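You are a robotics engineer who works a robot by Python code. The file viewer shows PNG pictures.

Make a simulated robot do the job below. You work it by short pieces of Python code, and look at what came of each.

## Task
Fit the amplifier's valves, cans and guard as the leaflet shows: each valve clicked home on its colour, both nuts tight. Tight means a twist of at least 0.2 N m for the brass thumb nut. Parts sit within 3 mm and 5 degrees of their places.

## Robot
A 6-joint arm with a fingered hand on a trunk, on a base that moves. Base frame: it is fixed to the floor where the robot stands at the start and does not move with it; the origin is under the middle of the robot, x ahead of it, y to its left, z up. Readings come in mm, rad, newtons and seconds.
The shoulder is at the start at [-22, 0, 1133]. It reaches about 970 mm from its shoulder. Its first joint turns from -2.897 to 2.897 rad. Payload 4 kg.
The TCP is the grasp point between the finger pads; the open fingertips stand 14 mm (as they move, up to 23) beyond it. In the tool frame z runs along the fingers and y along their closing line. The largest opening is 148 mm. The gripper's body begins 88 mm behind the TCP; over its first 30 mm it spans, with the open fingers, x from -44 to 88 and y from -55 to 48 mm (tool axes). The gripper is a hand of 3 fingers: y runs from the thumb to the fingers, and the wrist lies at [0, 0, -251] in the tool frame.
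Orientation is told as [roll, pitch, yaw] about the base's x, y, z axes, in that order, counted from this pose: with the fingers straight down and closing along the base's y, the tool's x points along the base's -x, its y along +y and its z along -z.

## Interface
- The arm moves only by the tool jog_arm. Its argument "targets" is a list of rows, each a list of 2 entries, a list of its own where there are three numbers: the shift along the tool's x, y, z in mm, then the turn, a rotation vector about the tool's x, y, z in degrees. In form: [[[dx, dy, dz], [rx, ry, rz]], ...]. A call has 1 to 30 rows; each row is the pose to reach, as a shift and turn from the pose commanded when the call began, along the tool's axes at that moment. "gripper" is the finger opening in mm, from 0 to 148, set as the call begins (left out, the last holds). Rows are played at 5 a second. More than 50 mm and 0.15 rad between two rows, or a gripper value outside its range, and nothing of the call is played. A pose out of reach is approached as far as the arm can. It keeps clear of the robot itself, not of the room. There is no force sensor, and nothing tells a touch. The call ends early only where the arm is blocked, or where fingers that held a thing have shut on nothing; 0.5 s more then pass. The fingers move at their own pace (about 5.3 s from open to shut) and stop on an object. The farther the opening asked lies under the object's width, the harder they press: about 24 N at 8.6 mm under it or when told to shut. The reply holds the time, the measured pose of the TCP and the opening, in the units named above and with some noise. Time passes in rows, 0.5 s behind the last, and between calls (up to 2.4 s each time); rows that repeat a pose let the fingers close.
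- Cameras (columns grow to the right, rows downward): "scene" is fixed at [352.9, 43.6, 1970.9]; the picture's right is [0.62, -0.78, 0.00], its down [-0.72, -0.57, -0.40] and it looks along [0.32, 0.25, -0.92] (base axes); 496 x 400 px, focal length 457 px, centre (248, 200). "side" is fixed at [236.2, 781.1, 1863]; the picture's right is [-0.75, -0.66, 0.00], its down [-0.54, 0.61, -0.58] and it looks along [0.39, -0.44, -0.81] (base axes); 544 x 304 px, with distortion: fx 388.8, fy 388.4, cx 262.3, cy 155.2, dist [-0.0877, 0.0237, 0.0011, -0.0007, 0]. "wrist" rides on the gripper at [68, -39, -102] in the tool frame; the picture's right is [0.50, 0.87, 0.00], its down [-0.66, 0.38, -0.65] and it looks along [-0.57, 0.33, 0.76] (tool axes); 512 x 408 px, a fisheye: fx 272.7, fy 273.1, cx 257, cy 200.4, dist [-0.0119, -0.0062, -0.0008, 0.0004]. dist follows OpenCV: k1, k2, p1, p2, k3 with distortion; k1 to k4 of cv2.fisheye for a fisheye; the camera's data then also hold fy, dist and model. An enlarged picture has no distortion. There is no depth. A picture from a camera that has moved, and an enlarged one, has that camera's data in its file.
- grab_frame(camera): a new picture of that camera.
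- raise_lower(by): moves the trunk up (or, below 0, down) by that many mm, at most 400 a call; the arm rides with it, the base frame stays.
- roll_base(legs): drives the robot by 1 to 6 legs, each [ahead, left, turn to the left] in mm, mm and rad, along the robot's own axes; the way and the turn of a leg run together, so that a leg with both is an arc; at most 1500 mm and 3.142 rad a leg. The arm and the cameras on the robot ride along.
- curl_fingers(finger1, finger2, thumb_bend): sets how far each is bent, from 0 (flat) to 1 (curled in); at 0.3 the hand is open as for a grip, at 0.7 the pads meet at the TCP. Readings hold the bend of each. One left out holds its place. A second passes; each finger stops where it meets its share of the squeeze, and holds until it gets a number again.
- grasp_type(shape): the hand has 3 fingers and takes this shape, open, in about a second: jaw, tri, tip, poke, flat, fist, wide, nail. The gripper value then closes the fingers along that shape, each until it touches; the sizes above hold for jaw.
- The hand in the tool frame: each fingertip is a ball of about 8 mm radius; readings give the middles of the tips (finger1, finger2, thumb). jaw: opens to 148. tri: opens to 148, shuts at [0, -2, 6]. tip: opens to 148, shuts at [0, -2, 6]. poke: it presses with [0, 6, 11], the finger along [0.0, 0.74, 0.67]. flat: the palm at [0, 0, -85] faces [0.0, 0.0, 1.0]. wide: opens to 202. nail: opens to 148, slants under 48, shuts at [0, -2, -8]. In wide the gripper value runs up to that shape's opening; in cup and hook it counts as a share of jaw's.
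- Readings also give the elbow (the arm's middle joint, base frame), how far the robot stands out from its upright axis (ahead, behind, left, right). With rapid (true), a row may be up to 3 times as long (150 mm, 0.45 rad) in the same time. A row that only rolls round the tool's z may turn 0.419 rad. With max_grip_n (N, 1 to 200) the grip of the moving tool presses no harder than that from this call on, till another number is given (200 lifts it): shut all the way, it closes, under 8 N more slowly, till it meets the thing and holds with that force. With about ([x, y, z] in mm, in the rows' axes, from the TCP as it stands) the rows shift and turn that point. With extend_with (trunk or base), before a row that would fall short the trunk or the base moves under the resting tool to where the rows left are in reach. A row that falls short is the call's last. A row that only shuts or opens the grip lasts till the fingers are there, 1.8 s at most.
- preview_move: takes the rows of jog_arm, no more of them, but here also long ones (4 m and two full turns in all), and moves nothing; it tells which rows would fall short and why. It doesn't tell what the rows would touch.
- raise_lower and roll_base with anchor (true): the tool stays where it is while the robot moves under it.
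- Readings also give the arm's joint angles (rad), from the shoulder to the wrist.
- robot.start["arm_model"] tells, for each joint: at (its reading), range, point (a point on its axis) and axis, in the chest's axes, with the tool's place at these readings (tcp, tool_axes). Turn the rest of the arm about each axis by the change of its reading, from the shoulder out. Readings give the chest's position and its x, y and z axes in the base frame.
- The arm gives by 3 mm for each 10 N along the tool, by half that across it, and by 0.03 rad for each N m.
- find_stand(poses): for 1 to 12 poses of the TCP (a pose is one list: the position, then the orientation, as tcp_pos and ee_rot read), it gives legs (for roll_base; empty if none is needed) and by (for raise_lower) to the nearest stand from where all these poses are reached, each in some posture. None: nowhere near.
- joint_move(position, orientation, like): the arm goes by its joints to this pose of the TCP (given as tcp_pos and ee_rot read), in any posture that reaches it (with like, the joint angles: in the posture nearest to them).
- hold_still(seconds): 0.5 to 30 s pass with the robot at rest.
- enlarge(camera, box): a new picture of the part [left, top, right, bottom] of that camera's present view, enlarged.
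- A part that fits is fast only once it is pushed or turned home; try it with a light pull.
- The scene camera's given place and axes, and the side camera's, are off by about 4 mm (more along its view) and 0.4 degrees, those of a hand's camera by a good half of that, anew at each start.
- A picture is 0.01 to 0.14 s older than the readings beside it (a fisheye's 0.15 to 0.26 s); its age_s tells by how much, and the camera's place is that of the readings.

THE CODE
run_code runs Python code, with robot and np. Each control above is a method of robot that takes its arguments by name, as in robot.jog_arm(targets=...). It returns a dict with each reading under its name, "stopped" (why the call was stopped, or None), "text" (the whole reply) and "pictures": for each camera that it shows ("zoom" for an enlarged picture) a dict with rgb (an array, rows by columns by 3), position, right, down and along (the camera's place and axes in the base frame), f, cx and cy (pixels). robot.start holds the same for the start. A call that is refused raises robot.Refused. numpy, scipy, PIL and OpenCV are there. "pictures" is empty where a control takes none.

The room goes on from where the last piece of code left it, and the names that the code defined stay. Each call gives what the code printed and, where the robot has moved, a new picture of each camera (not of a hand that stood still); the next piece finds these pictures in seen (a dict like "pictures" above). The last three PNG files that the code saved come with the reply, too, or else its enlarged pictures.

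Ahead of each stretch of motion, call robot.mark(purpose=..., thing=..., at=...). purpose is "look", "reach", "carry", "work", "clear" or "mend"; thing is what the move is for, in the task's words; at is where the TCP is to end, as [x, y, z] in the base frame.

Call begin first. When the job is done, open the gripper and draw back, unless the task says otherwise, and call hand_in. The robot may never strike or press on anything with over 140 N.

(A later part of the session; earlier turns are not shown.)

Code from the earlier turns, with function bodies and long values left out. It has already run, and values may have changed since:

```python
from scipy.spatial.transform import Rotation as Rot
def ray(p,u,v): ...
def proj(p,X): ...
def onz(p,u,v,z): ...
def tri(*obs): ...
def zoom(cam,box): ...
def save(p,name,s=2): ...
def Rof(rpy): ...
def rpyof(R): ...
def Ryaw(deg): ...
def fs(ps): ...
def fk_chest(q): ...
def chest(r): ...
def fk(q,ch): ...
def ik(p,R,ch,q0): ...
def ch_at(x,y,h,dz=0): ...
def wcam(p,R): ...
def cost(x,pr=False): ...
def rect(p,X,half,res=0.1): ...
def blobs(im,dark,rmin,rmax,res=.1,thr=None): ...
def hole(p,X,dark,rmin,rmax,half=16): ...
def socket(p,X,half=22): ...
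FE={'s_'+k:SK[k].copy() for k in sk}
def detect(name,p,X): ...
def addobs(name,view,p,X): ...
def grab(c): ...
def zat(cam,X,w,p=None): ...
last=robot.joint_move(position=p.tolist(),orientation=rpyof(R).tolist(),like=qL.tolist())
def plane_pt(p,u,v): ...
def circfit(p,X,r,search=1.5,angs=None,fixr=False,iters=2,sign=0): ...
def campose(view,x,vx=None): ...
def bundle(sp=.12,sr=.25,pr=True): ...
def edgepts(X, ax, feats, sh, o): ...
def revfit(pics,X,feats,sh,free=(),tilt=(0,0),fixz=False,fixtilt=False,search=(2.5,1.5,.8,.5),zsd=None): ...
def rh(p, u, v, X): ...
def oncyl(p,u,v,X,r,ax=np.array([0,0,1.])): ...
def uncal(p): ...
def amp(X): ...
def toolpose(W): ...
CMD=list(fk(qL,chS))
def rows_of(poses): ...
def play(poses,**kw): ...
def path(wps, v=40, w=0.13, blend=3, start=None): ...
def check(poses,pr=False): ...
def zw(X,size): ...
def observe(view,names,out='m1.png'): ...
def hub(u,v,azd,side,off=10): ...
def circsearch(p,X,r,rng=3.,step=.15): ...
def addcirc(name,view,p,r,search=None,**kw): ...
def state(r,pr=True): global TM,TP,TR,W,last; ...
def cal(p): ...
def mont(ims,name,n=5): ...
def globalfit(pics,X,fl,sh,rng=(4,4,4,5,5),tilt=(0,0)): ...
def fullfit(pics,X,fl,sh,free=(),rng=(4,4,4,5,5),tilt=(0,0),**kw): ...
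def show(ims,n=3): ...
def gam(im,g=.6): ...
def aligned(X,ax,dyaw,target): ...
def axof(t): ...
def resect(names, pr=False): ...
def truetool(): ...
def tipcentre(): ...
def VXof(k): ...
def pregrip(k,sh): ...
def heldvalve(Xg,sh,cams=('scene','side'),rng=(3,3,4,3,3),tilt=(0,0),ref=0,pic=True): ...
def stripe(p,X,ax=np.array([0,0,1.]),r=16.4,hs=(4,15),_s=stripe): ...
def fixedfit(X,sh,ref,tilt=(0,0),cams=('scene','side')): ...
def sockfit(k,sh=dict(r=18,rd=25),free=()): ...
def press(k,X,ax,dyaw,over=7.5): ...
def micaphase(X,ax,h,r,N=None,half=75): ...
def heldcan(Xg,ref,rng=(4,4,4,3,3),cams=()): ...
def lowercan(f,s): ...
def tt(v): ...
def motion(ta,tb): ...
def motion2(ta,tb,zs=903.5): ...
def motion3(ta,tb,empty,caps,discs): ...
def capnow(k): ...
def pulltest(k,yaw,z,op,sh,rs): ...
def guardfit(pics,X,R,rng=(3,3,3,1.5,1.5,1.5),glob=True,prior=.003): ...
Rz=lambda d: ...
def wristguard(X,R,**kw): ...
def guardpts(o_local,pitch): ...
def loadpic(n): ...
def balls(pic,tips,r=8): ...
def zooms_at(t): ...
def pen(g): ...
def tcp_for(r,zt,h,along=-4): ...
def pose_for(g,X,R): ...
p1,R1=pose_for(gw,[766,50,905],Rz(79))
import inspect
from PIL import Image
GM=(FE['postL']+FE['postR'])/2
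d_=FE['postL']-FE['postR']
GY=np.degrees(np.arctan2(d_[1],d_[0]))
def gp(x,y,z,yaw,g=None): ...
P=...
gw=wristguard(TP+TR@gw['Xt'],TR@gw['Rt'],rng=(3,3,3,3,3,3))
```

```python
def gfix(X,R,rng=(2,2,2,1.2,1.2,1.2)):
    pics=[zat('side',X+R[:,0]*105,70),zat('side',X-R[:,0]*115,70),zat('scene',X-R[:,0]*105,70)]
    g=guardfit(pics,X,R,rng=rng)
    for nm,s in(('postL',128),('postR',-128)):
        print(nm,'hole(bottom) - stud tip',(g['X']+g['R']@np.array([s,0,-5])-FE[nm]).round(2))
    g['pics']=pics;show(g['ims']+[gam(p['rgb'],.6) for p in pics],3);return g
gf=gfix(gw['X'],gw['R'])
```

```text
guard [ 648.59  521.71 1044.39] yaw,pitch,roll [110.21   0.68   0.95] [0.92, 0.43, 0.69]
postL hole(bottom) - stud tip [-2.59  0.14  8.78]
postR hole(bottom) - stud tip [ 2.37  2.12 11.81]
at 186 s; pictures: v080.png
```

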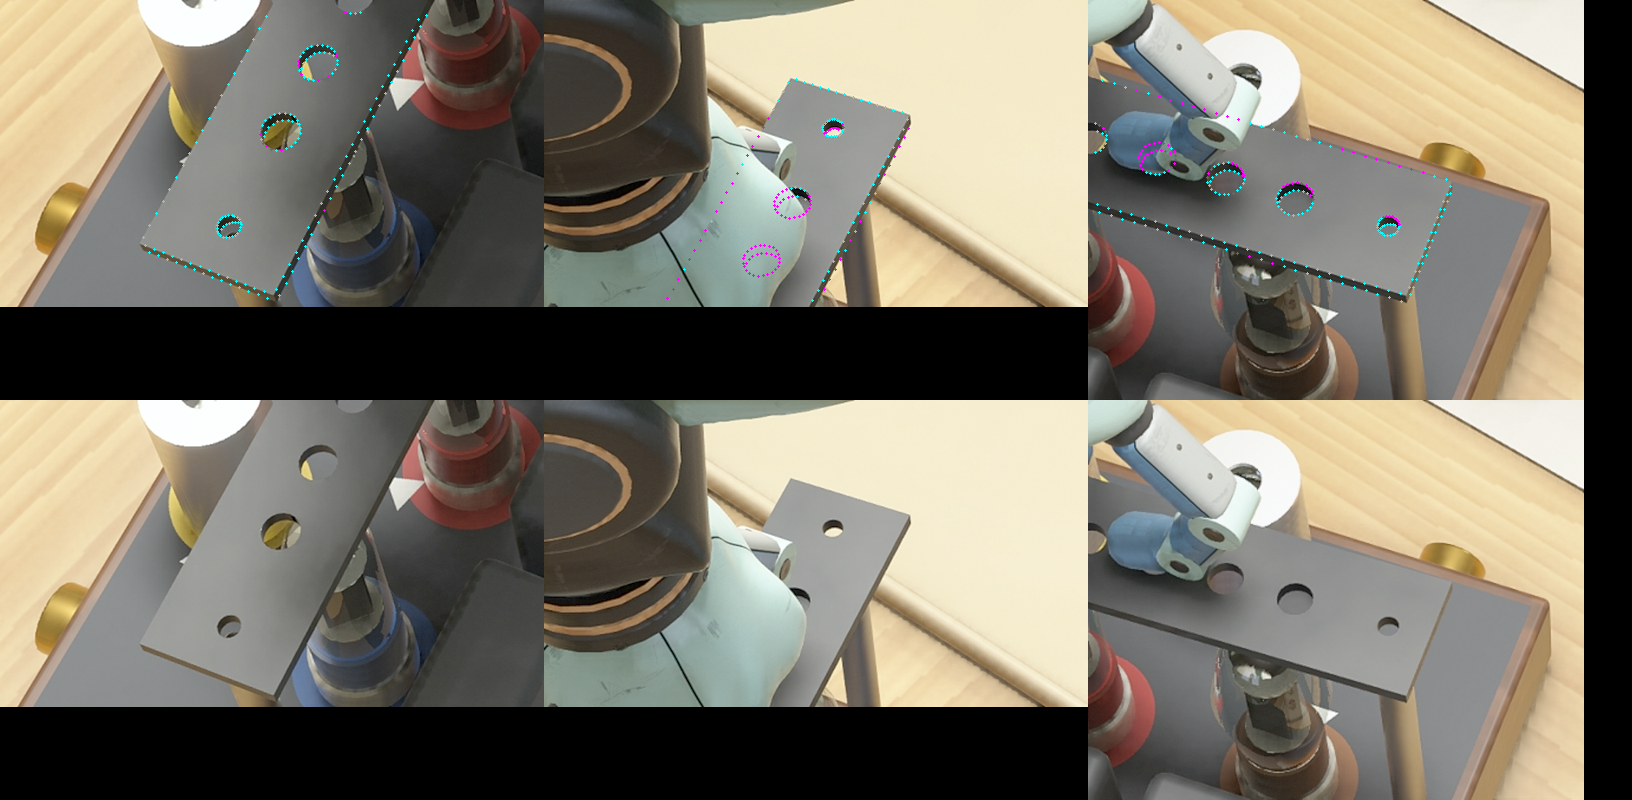

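```python
def gfix(X,R,rng=(1.5,1.5,1.5,.5,.8,1.0),sh=True):
    pics=[zat('side',X+R[:,0]*112,48),zat('side',X-R[:,0]*122,40),zat('scene',X-R[:,0]*112,48),zat('side',X+R[:,0]*55,48)]
    g=guardfit(pics,X,R,rng=rng)
    for nm,s in(('postL',128),('postR',-128)):
        print(nm,'hole(bottom) - stud tip',(g['X']+g['R']@np.array([s,0,-5])-FE[nm]).round(2))
    g['pics']=pics
    if sh: show(g['ims'],2)
    return g
gf=gfix(gf['X'],gf['R'])
g2=guardfit(gf['pics'],gw['X'],gw['R'],rng=(1.5,1.5,1.5,.5,.8,1.0));
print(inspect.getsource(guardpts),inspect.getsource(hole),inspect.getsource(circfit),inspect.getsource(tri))
```

```text
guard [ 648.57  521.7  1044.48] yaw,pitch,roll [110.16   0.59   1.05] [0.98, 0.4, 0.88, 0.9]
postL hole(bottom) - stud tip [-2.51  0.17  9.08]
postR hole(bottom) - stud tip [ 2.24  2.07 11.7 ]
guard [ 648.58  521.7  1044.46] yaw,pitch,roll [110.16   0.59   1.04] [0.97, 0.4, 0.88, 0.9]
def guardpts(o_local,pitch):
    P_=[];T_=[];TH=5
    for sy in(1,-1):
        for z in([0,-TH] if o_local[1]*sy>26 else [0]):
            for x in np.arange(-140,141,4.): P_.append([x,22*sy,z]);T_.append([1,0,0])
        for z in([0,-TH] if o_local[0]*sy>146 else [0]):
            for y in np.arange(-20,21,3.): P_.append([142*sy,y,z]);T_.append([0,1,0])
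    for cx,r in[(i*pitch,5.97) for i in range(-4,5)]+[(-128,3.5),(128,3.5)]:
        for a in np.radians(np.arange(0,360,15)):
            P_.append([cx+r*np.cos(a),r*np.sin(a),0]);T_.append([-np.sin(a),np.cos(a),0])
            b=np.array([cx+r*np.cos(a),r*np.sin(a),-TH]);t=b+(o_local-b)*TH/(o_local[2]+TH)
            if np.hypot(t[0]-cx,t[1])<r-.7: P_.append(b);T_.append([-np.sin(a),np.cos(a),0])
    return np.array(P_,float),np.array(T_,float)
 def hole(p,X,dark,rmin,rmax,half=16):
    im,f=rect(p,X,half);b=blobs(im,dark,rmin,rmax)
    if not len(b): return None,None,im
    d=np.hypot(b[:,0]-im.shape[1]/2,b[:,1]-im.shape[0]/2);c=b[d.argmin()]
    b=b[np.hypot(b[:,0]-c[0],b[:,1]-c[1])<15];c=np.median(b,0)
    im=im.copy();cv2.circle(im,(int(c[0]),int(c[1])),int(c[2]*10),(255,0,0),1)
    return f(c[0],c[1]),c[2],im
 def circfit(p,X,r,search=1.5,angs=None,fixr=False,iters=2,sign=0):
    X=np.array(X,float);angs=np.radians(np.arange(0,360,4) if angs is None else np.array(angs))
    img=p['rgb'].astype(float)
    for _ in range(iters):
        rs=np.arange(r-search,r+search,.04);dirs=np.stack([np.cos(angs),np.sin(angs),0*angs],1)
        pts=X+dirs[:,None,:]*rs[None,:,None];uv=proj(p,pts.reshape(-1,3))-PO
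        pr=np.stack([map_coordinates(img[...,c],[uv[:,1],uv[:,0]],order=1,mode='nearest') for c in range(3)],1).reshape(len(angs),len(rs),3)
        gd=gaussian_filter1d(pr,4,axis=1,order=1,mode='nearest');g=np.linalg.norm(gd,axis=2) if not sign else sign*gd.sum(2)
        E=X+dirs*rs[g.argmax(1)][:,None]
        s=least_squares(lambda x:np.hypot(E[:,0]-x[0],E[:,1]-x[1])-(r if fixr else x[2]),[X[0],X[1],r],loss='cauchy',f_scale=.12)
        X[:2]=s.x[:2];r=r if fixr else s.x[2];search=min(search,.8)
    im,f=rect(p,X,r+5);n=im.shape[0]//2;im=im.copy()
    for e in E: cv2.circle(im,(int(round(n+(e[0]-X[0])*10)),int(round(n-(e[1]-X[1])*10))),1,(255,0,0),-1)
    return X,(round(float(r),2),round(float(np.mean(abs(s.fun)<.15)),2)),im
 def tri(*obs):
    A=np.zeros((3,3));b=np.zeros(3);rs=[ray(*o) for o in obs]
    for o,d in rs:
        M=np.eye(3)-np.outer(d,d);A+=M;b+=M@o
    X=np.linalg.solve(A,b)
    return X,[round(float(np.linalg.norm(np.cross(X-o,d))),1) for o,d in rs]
at 186 s; pictures: v081.png
```

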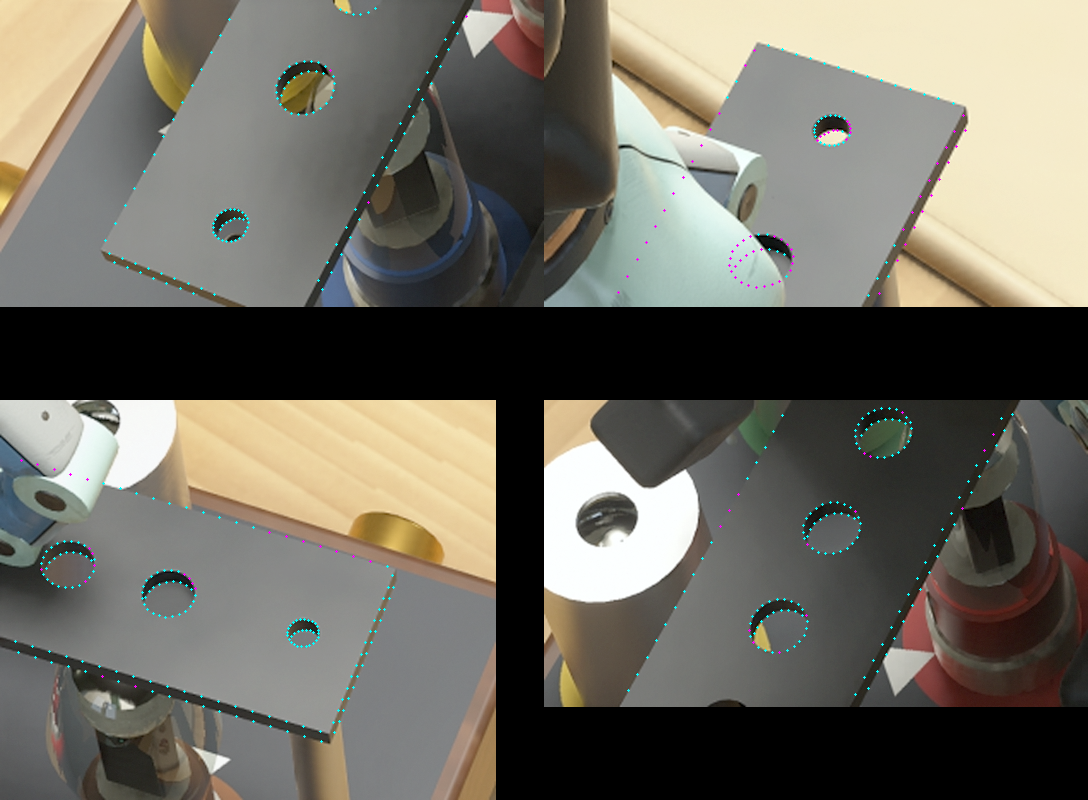

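```python
def gmove(g,X,R):
    dR=R@g['R'].T;return np.array(X)+dR@(CMD[0]-g['X']),dR@CMD[1]
ge=dict(X=gf['X']+np.array([-.2,.05,.4]),R=Rot.from_euler('ZYX',[110.22,.42,1.08],degrees=True).as_matrix())
Xn=np.array([GM[0],GM[1],1036.6])
P=path([gmove(ge,Xn,Rz(GY))],v=5,w=.02,blend=2)
r=play(P)
gw=wristguard(TP+TR@gw['Xt'],TR@gw['Rt'],rng=(2,2,2,2,2,2));pen(gw)
gf=gfix(gw['X']+np.array([.2,.7,-1.1]),gw['R'])
```

```text
t 186.9 cmd [ 656.14  499.59 1034.08] [   4.08   -5.07 -101.85] | off cam [-0.2 -0.4 -0.2] [0.07 0.2  0.14] read [ 0.4  1.4 -1.3] [-0.05  0.19  0.08] 
   w 46.1 [[28.3, 15.5, -7.1], [-18.9, 10.4, -10.6], [0.3, -31.8, -6.8]] q [-0.728, 0.426, 0.0, 1.628, -0.222, 1.038, 1.049] stop None
guard [ 648.86  519.47 1037.8 ] yaw,pitch,roll [109.51   0.29   0.12] [0.75, 0.73, 0.52, 0.39]
in tool [ 18.   -10.68  -6.22] [  2.44   5.65 -31.02]
 tip: along -4.5 out 5.7 above top 1.8 dist 6.0
 tip: along -41.8 out -20.9 above top 8.8 dist 22.7
 tip: along -4.2 out 5.2 above top 0.6 dist 5.3
guard [ 649.24  520.02 1036.4 ] yaw,pitch,roll [109.29   0.55  -0.01] [0.96, 0.7, 0.9, 0.92]
postL hole(bottom) - stud tip [ 0.06 -0.82  1.07]
postR hole(bottom) - stud tip [ 1.18 -0.23  3.54]
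at 187 s; pictures: scene, wrist, side, v082.png, v083.png
```

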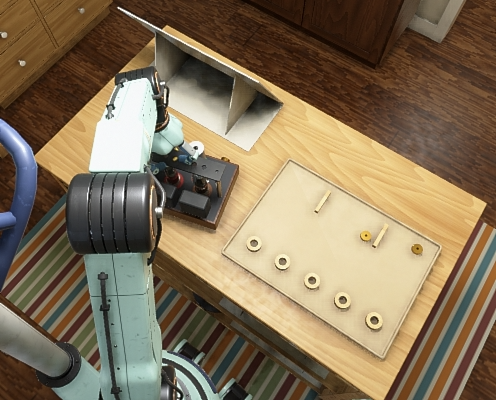

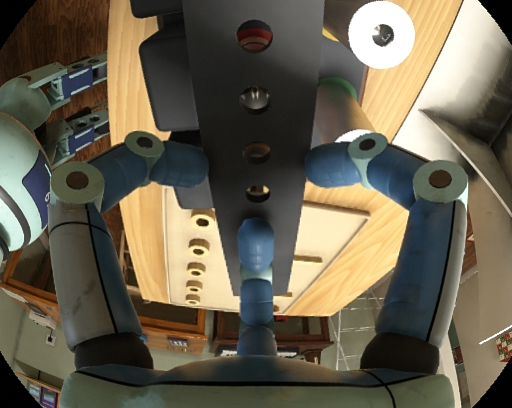

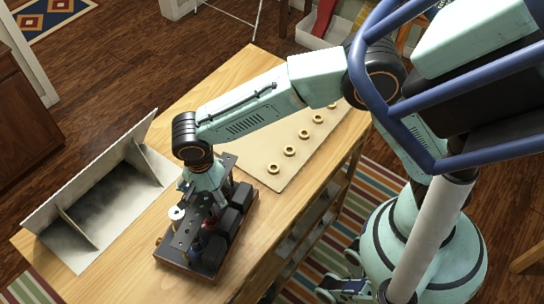

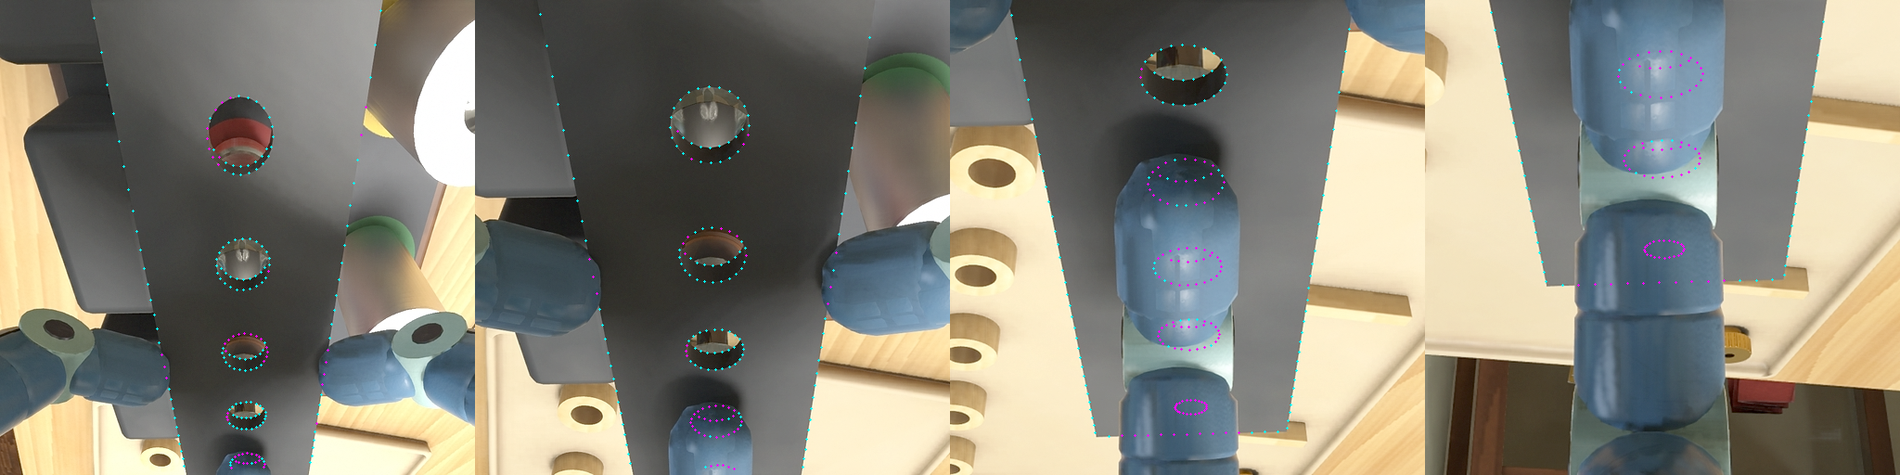

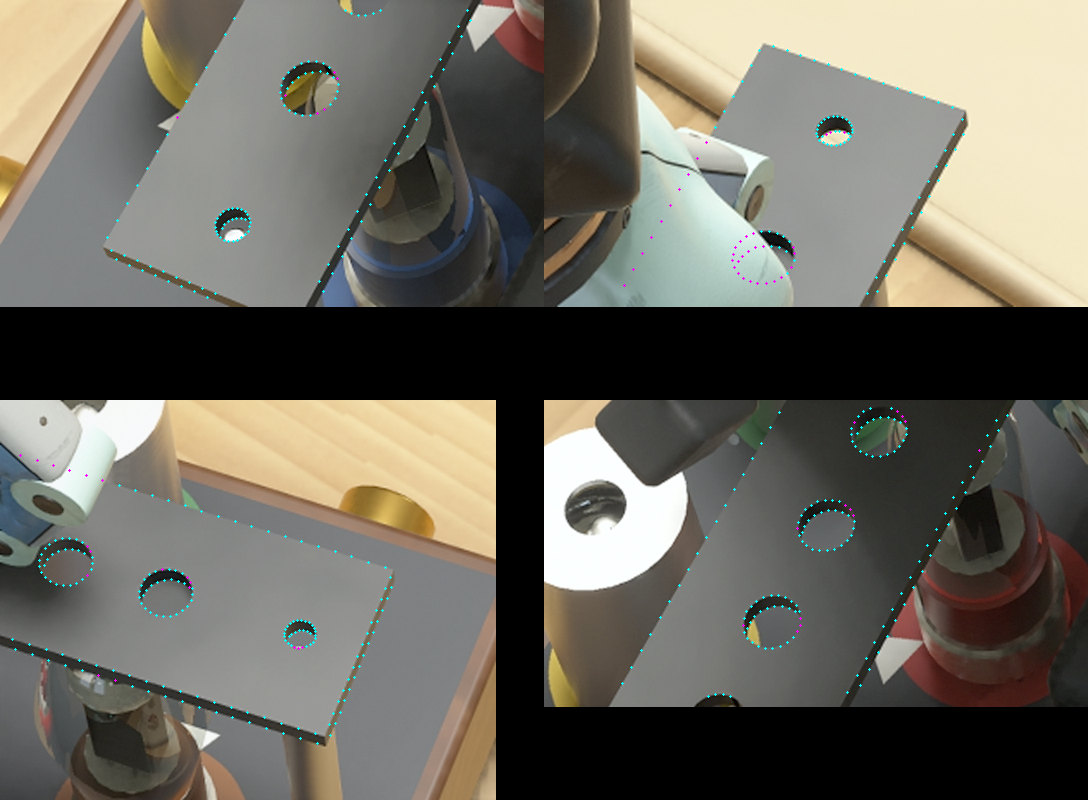

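```python
ge=dict(X=gf['X']+np.array([-.1,.03,.25]),R=Rot.from_euler('ZYX',[109.35,.42,0.],degrees=True).as_matrix())
Rg=Rot.from_euler('ZYX',[GY,.25,0.],degrees=True).as_matrix()
P=path([gmove(ge,[GM[0],GM[1],1035.7],Rg)+(1.,),gmove(ge,[GM[0],GM[1],1029.],Rg)+(2.,)],v=2,w=.02,blend=1)
r=play(P)
gw=wristguard(TP+TR@gw['Xt'],TR@gw['Rt'],rng=(2,2,2,2,2,2));pen(gw)
gf=gfix(gw['X']+np.array([.2,.7,-1.1]),gw['R'])
```

```text
t 188.5 cmd [ 655.52  500.   1026.36] [   3.99   -4.92 -102.18] | off cam [ 0.6 -1.5 -0.3] [ 0.02 -0.28 -0.05] read [ 0.5  0.4 -1.2] [ 0.12 -0.22 -0.08] 
   w 46.1 [[28.3, 15.5, -7.1], [-18.9, 10.4, -10.6], [0.3, -31.8, -6.8]] q [-0.728, 0.431, 0.0, 1.646, -0.227, 1.011, 1.066] stop None
guard [ 649.12  518.86 1029.95] yaw,pitch,roll [108.99   0.15  -0.32] [0.71, 0.72, 0.52, 0.39]
in tool [ 18.01 -10.7   -6.22] [  2.48   5.82 -31.01]
 tip: along -4.6 out 5.7 above top 1.8 dist 6.0
 tip: along -41.8 out -21.0 above top 8.9 dist 22.8
 tip: along -4.2 out 5.2 above top 0.6 dist 5.3
guard [ 648.94  520.53 1028.26] yaw,pitch,roll [108.86   0.26  -0.47] [0.91, 0.66, 0.88, 0.92]
postL hole(bottom) - stud tip [ 0.71  0.05 -6.41]
postR hole(bottom) - stud tip [-0.01 -0.   -5.26]
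at 189 s; pictures: scene, wrist, side, v084.png, v085.png
```

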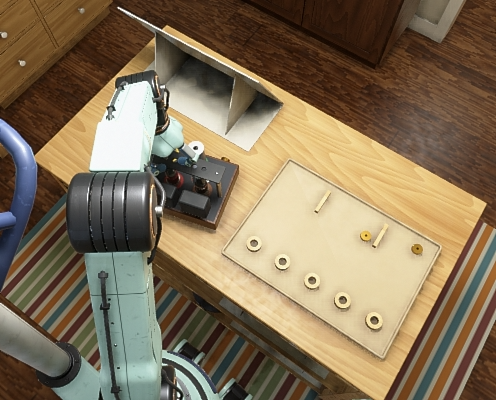

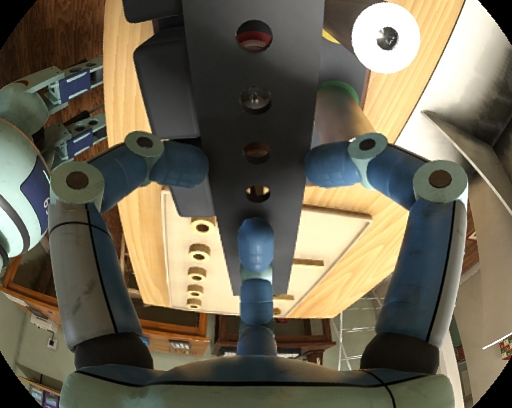

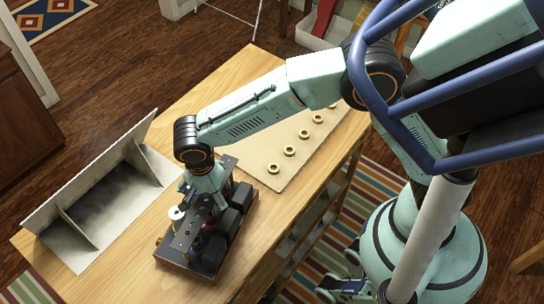

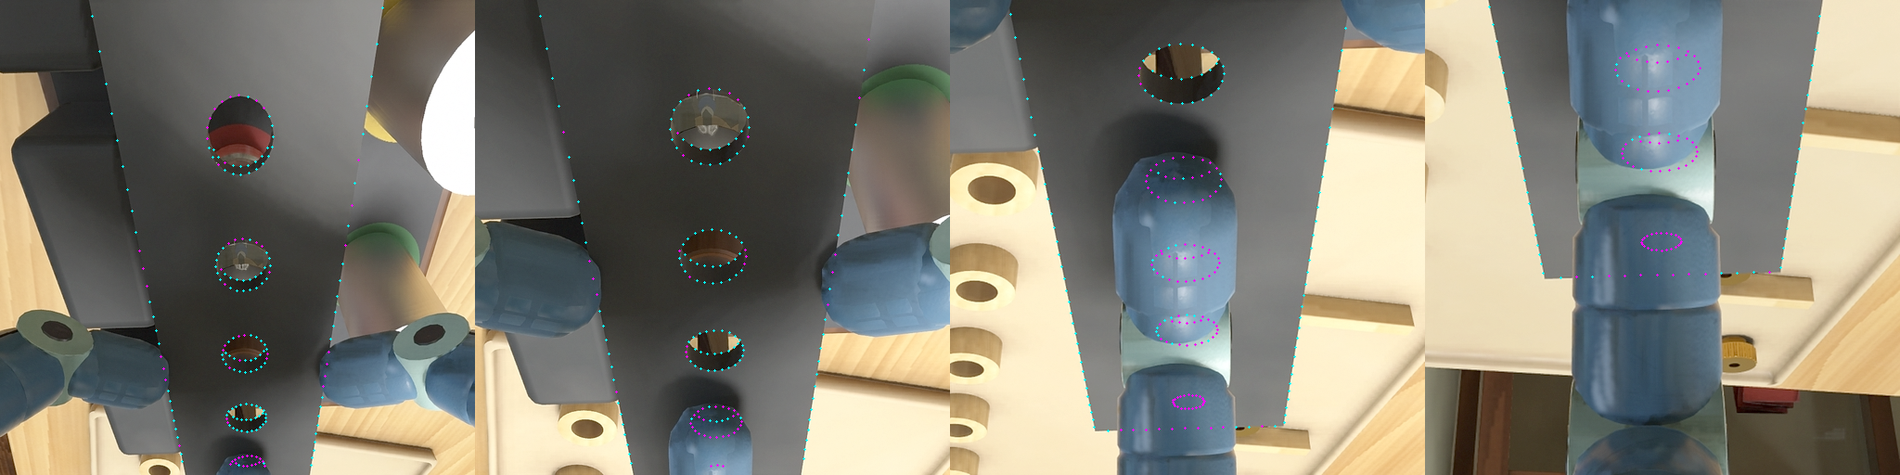

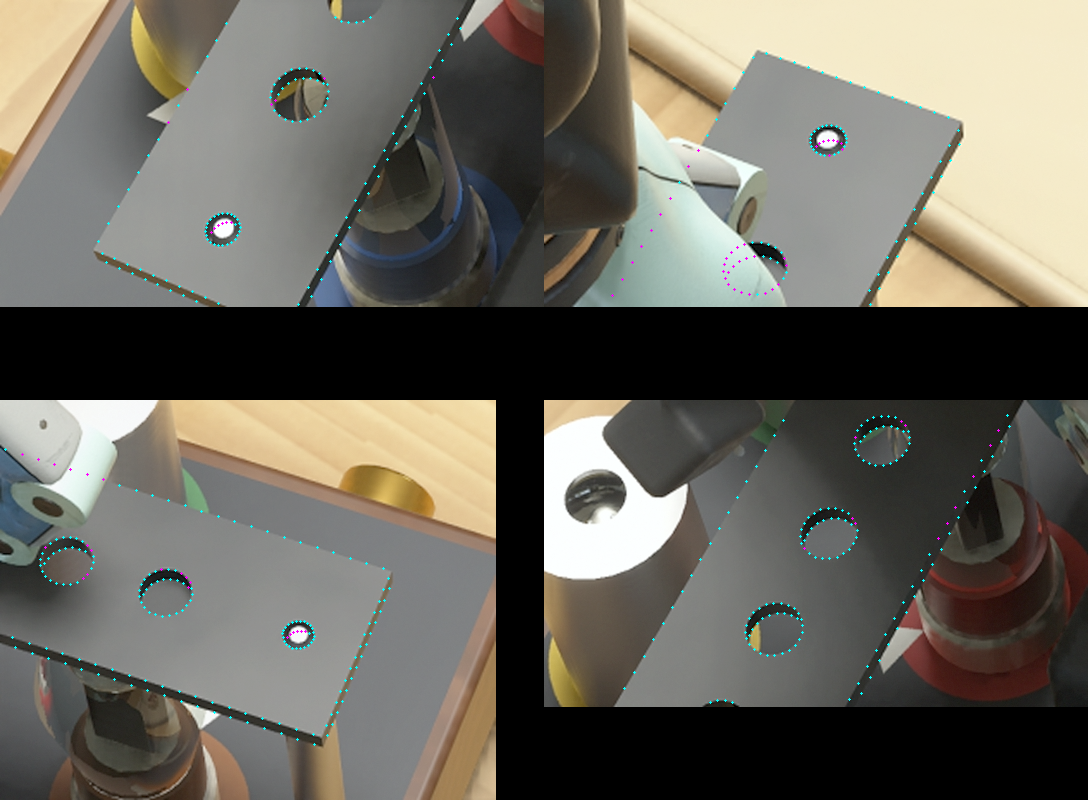

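```python
Rg=Rot.from_euler('ZYX',[108.95,.15,-.1],degrees=True).as_matrix()
P=path([gmove(gf,[GM[0]+.1,GM[1],1019.7],Rg)+(2.5,)],v=2,w=.02,blend=1)
r=play(P)
gw=wristguard(TP+TR@gw['Xt'],TR@gw['Rt'],rng=(2,2,2,2,2,2));pen(gw)
gf=gfix(np.array([GM[0],GM[1],1020.3]),Rz(GY))
```

```text
t 189.7 cmd [ 655.33  499.98 1017.77] [   3.61   -5.02 -102.06] | off cam [-0.7  0.6  0.2] [ 0.18  0.11 -0.14] read [-0.  -0.2  0.4] [-0.03  0.24 -0.01] 
   w 46.1 [[28.3, 15.5, -7.1], [-18.9, 10.4, -10.6], [0.3, -31.8, -6.8]] q [-0.724, 0.445, 0.0, 1.648, -0.218, 1.0, 1.058] stop None
guard [ 647.77  520.87 1021.93] yaw,pitch,roll [108.96   0.31   0.55] [0.74, 0.75, 0.5, 0.37]
in tool [ 18.03 -10.64  -6.16] [  2.5    5.24 -31.  ]
 tip: along -4.5 out 5.7 above top 1.9 dist 6.0
 tip: along -41.8 out -20.9 above top 8.6 dist 22.6
 tip: along -4.2 out 5.3 above top 0.6 dist 5.3
guard [ 648.23  520.8  1020.36] yaw,pitch,roll [108.84   0.35   0.26] [0.8, 0.66, 0.85, 0.91]
postL hole(bottom) - stud tip [ -0.03   0.3  -14.52]
postR hole(bottom) - stud tip [ -0.82   0.23 -12.95]
at 190 s; pictures: scene, wrist, side, v086.png, v087.png
```

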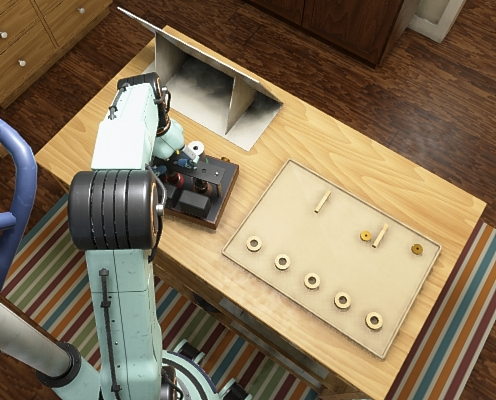

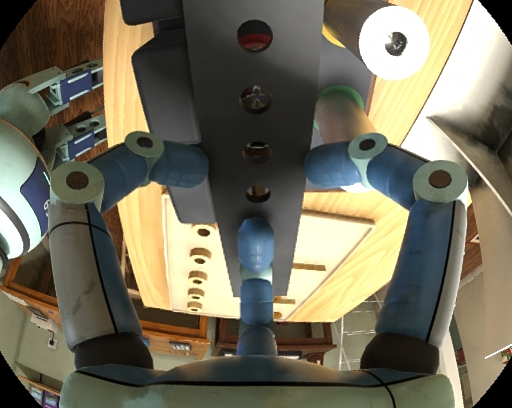

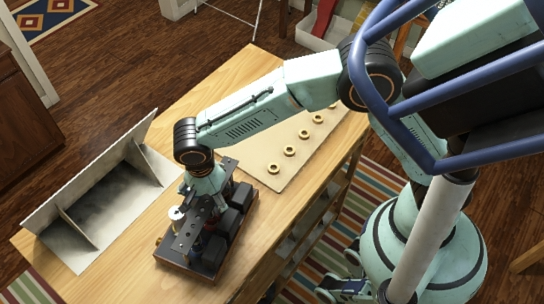

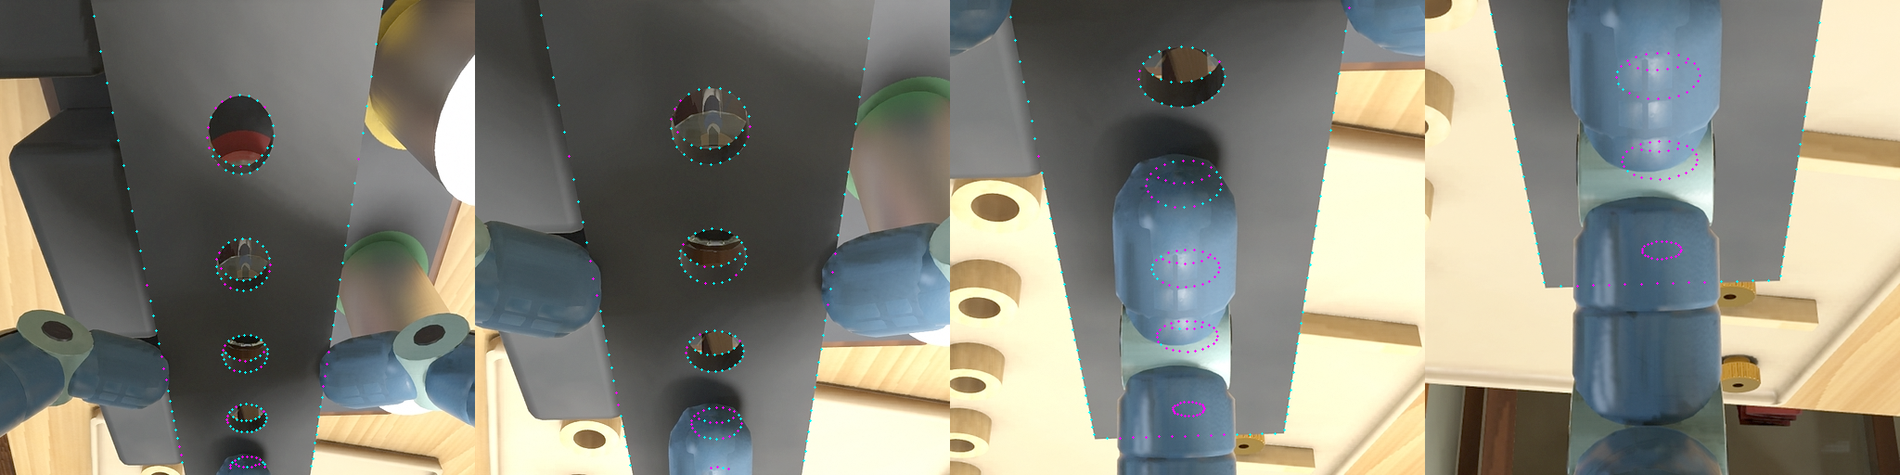

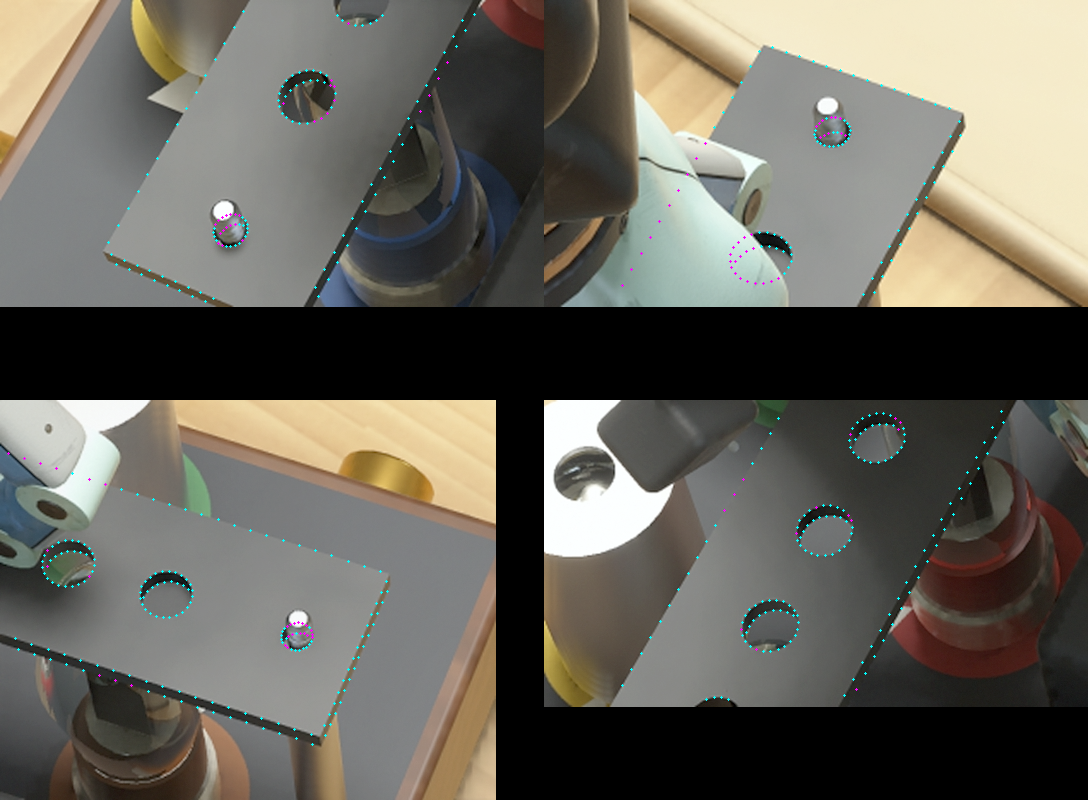

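```python
ims=[]
for n in('nut1','nut2'):
    p=cal(zat('scene',FE[n],30));X,q,im=circfit(p,FE[n],13,search=1.2);h=hole(p,FE[n],True,2,4.5)
    print(n,FE[n].round(2),X.round(2),q,h[0],h[1]);ims+=[im,h[2]]
robot.mark(purpose='clear',thing='guard',at=[float(CMD[0][0]+12),float(CMD[0][1]-20),1085.])
p0,R0=CMD[0].copy(),CMD[1].copy()
P=[(p0+[0,0,d],R0) for d in(.6,2.2,4,5.5,8)]
P+=path([(p0+[0,0,38],None,12),(np.array([p0[0]+12,p0[1]-20,1085.]),Ryaw(-105),25)],w=.06,blend=1.5,start=P[-1])
check(P)
r=play(P,gripper=59)
state(robot.grasp_type(shape='jaw'))
gf=gfix(np.array([GM[0],GM[1],1020.1]),Rz(GY),sh=False)
show(ims+gf['ims'],4)
```

```text
nut1 [846.61  47.59 873.06] [846.66  47.7  873.06] (13.07, 0.54) [846.651  47.631 873.058] 3.3588731898331714
nut2 [897.66 -72.57 873.07] [897.68 -72.32 873.07] (13.13, 0.49) [897.753 -72.485 873.074] 3.341126712422853
40 rows; joint margins [2.13 1.62 0.92 2.64 0.76 0.33]
every row is in reach
fingertips at the last pose, as now bent (base frame): [[693.0, 473.0, 1082.0], [646.0, 475.0, 1089.0], [662.0, 518.0, 1081.0]]
Traceback (most recent call last):
  File "code100", line 10, in <module>
    r=play(P,gripper=59)
  File "code22", line 17, in play
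    r=robot.jog_arm(targets=rows_of(poses),**kw)
Refused: the rows must be a list of 1 to 30 entries
at 190 s; pictures: scene, wrist, side, 805_zoom.png, 806_zoom.png
```

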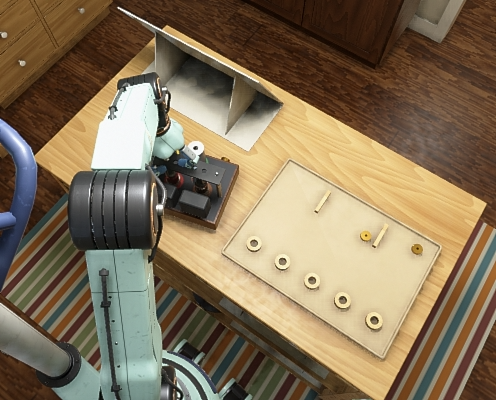

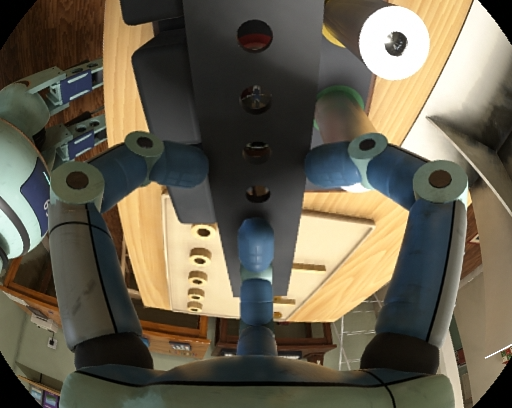

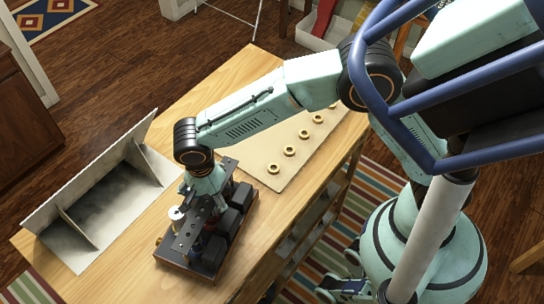

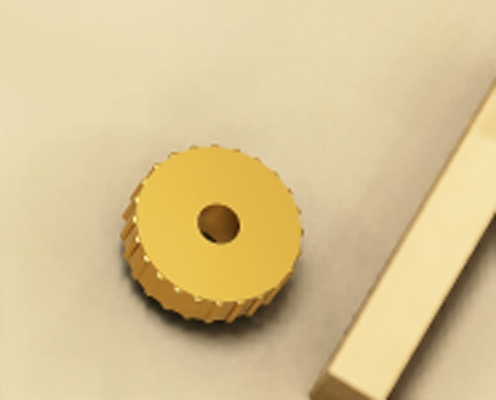

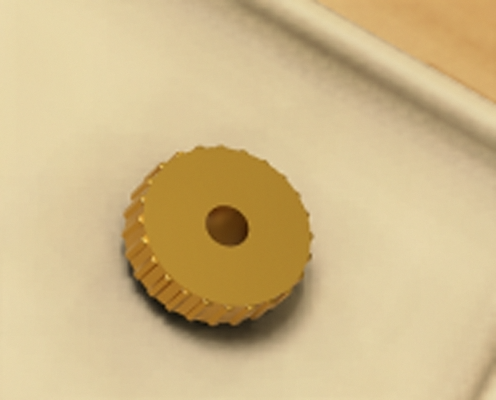

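```python
import types
used=set()
def names(c):
    s=set(c.co_names)
    for k in c.co_consts:
        if isinstance(k,types.CodeType): s|=names(k)
    return s
G_=globals()
for k,f in list(G_.items()):
    if isinstance(f,types.FunctionType) and f.__globals__ is G_:
        used|={n for n in names(f.__code__) if n in G_ and not callable(G_[n]) and not isinstance(G_[n],types.ModuleType)}
print(sorted(used))
R0=np.diag([-1.,1,-1]);print(np.degrees(rpyof(CMD[1])),np.degrees(last['ee_rot']),np.degrees(rpyof(Ryaw(-105))))
```

```text
['AM', 'AX', 'AY', 'CA', 'CAL', 'CD', 'CF', 'CM', 'CMD', 'CP', 'CR', 'D0', 'EQ', 'EXPK', 'FE', 'G0', 'IDX', 'KEY', 'LF', 'LOG', 'Ls', 'OBS', 'PITCH', 'PO', 'R0', 'Rn', 'S0', 'SC', 'SKF', 'TM', 'TP', 'TR', 'VF', 'VIEWS', 'VN', 'W', 'W0', 'WP', 'ZZ', '_cnt', 'al', 'chS', 'gw', 'hi', 'last', 'ln', 'lo', 'robot', 'ux', 'x', 'zz']
[   3.615   -5.024 -102.057] [   3.38    -5.099 -102.044] [   0.    0. -105.]
at 190 s; pictures: none, as the robot has not moved
```

```python
pa,Ra=CMD[0].copy(),CMD[1].copy()
P=[(pa+[0,0,d],Ra) for d in(.6,2.2,4,5.5,8)]
P+=path([(pa+[0,0,38],None,12),(np.array([pa[0]+12,pa[1]-20,1085.]),Ryaw(-105),25)],w=.06,blend=1.5,start=P[-1])
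check(P);assert len(P)<14
r=play(P,gripper=59)
state(robot.grasp_type(shape='jaw'))
gf=gfix(np.array([GM[0],GM[1],1020.1]),Rz(GY),sh=False)
show(gf['ims']+[gam(zat('scene',FE['nut1'],70)['rgb'],1),gam(zat('scene',FE['nut2'],70)['rgb'],1)],3)
```

```text
12 rows; joint margins [2.13 1.62 0.92 2.64 0.9  1.94]
every row is in reach
fingertips at the last pose, as now bent (base frame): [[690.0, 503.0, 1092.0], [672.0, 459.0, 1096.0], [636.0, 488.0, 1092.0]]
t 193.6 cmd [ 667.33  479.98 1085.  ] [   0.    0. -105.] | off cam [ 1.4 -0.8 -1.3] [ 0.05 -0.02  0.03] read [ 1.2 -0.9 -0.9] [-0.1   0.09 -0.08] 
   w 59.7 [[33.2, 18.4, -0.9], [-32.5, 18.7, -2.6], [-0.3, -37.1, -1.4]] q [-0.637, 0.34, 0.0, 1.593, -0.084, 1.11, 0.937] stop None
t 194.5 cmd [ 667.33  479.98 1085.  ] [   0.    0. -105.] | off cam [ 1.5 -0.8 -1.3] [ 0.06 -0.05 -0.1 ] read [ 1.2 -0.9 -0.9] [-0.01 -0.06 -0.2 ] 
   w 139.4 [[67.9, 40.4, 5.6], [-69.6, 40.1, 6.7], [0.0, -82.0, 5.9]] q [-0.637, 0.34, 0.0, 1.593, -0.084, 1.11, 0.939] stop None
guard [ 648.17  520.58 1019.62] yaw,pitch,roll [108.88   0.14  -0.43] [0.85, 0.71, 0.81, 0.94]
postL hole(bottom) - stud tip [ -0.11   0.1  -14.79]
postR hole(bottom) - stud tip [ -0.75   0.07 -14.16]
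at 195 s; pictures: scene, wrist, side, v088.png
```

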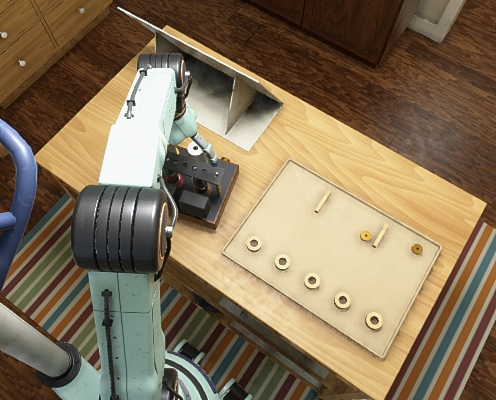

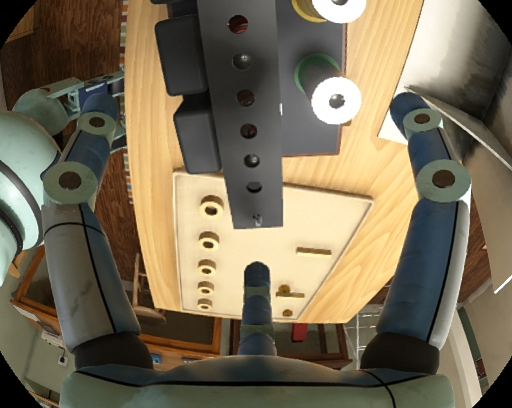

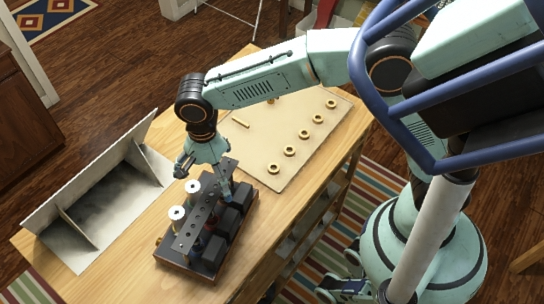

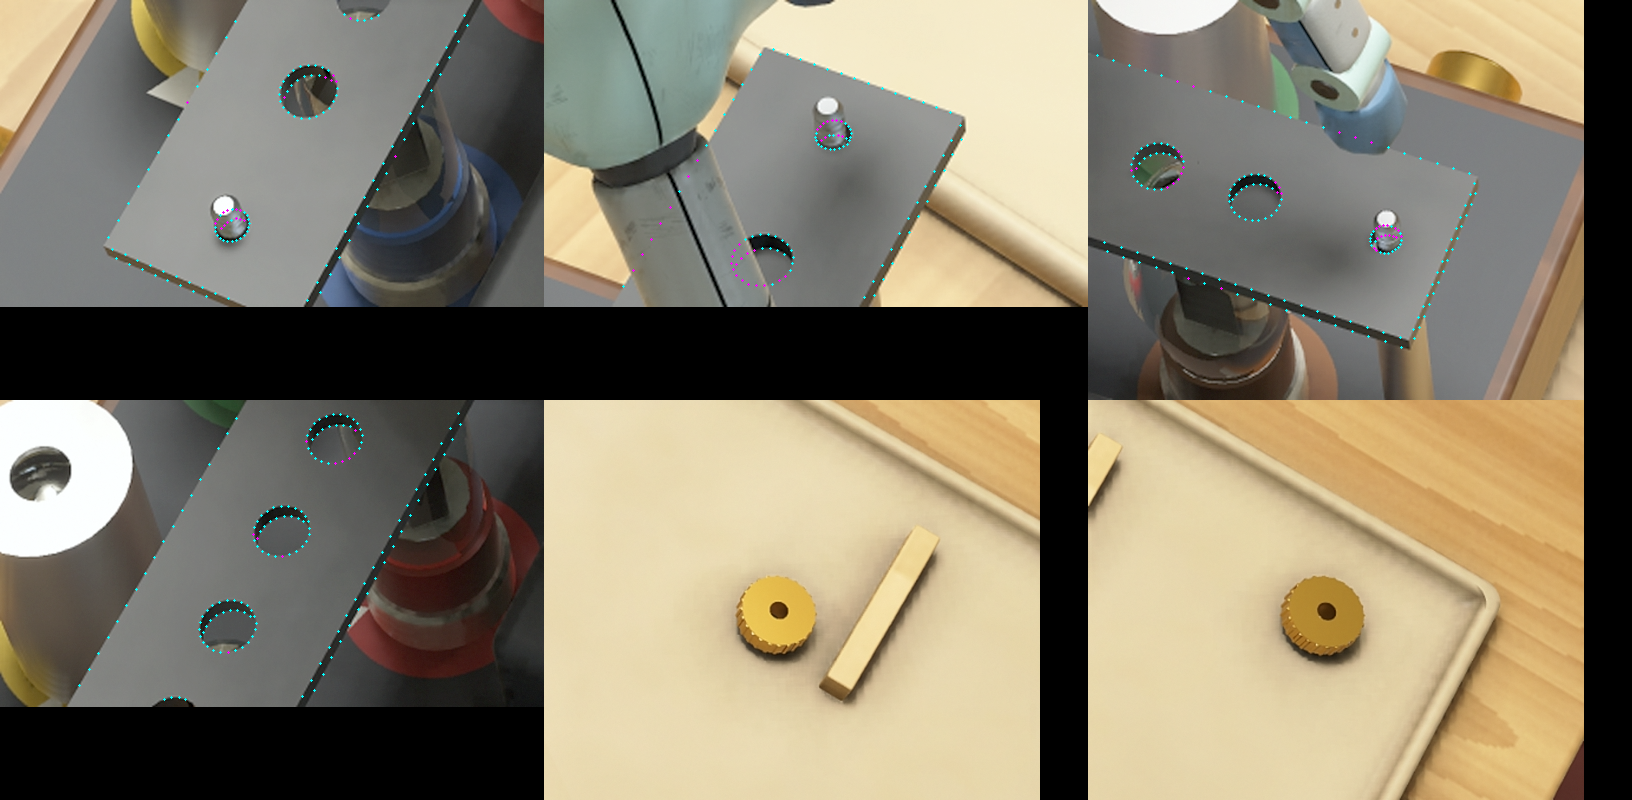

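```python
p=cal(zat('scene',FE['nut1'],70))
stick=np.array([onz(p,u,v,869) for u,v in[(826,671-400),(917,527-400)]] if 0 else [onz(p,u-544,v-400,869) for u,v in[(826,671),(917,527),(939,538),(849,684)]]).reshape(4,3);print(stick.round(1))
def dseg(q,a,b):
    t=np.clip((q-a)@(b-a)/((b-a)@(b-a)),0,1);return np.linalg.norm(q-a-t*(b-a))
for psi in range(-70,-30,4):
    print(psi,[round(dseg(FE['nut1'][:2]+25*np.array([np.cos(a),np.sin(a)]),stick[0,:2],stick[1,:2]),1) for a in np.radians([psi-90,psi+30])])
```

```text
[[839.6  22.2 869. ]
 [907.1  25.7 869. ]
 [908.4  17.2 869. ]
 [840.5  13.2 869. ]]
-70 [np.float64(23.5), np.float64(7.9)]
-66 [np.float64(21.9), np.float64(9.2)]
-62 [np.float64(20.3), np.float64(10.6)]
-58 [np.float64(18.6), np.float64(12.1)]
-54 [np.float64(17.0), np.float64(13.6)]
-50 [np.float64(15.3), np.float64(15.2)]
-46 [np.float64(13.6), np.float64(16.8)]
-42 [np.float64(11.8), np.float64(18.5)]
-38 [np.float64(10.1), np.float64(20.2)]
-34 [np.float64(8.4), np.float64(21.9)]
at 195 s; pictures: 821_zoom.png
```

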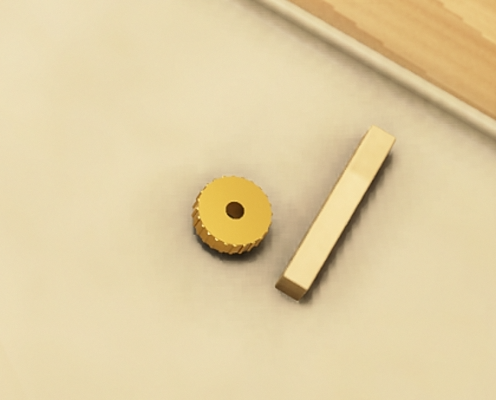

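```python
n1=FE['nut1']
P=path([([765,250,1070],Ryaw(-78)),([n1[0]-3,n1[1]+8,940],Ryaw(-50)),([n1[0],n1[1],896],None,16)],v=32,blend=3)
check(P)
robot.mark(purpose='reach',thing='first thumb nut',at=[float(n1[0]),float(n1[1]),875.])
r=play(P,gripper=37,max_grip_n=200)
NF=[('c',3.35,0,180),('c',13.05,0,180)]
pics=[zw(n1,40),zat('scene',n1,30),zat('side',n1,30)]
ims=[]
for p in pics:
    h=hole(cal(p),n1,True,2,4.5);print(h[0],h[1]);ims.append(gam(p['rgb'],.8))
print(truetool()[0]);show(ims,3)
```

```text
22 rows; joint margins [2.23 1.26 0.92 2.78 0.9  2.06]
every row is in reach
fingertips at the last pose, as now bent (base frame): [[832.0, 127.0, 890.0], [923.0, 20.0, 890.0], [783.0, -6.0, 890.0]]
t 199.4 cmd [846.61  47.59 896.  ] [  0.   0. -50.] | off cam [-0.  -2.6  0.2] [ 0.08  0.04 -0.21] read [ 0.5 -1.3 -0.8] [ 0.09  0.07 -0.13] 
   w 36.9 [[22.8, 13.0, 6.2], [-23.2, 13.3, 5.7], [0.3, -26.7, 6.1]] q [0.227, 0.812, 0.0, 1.292, 0.037, 0.92, -0.937] stop None
[847.275  43.88  873.058] 2.8039711462031187
[847.229  47.573 873.058] 2.8473865232548916
[846.726  47.56  873.058] 3.331174572531755
[846.599  44.954 896.208]
at 199 s; pictures: scene, wrist, side, v089.png
```

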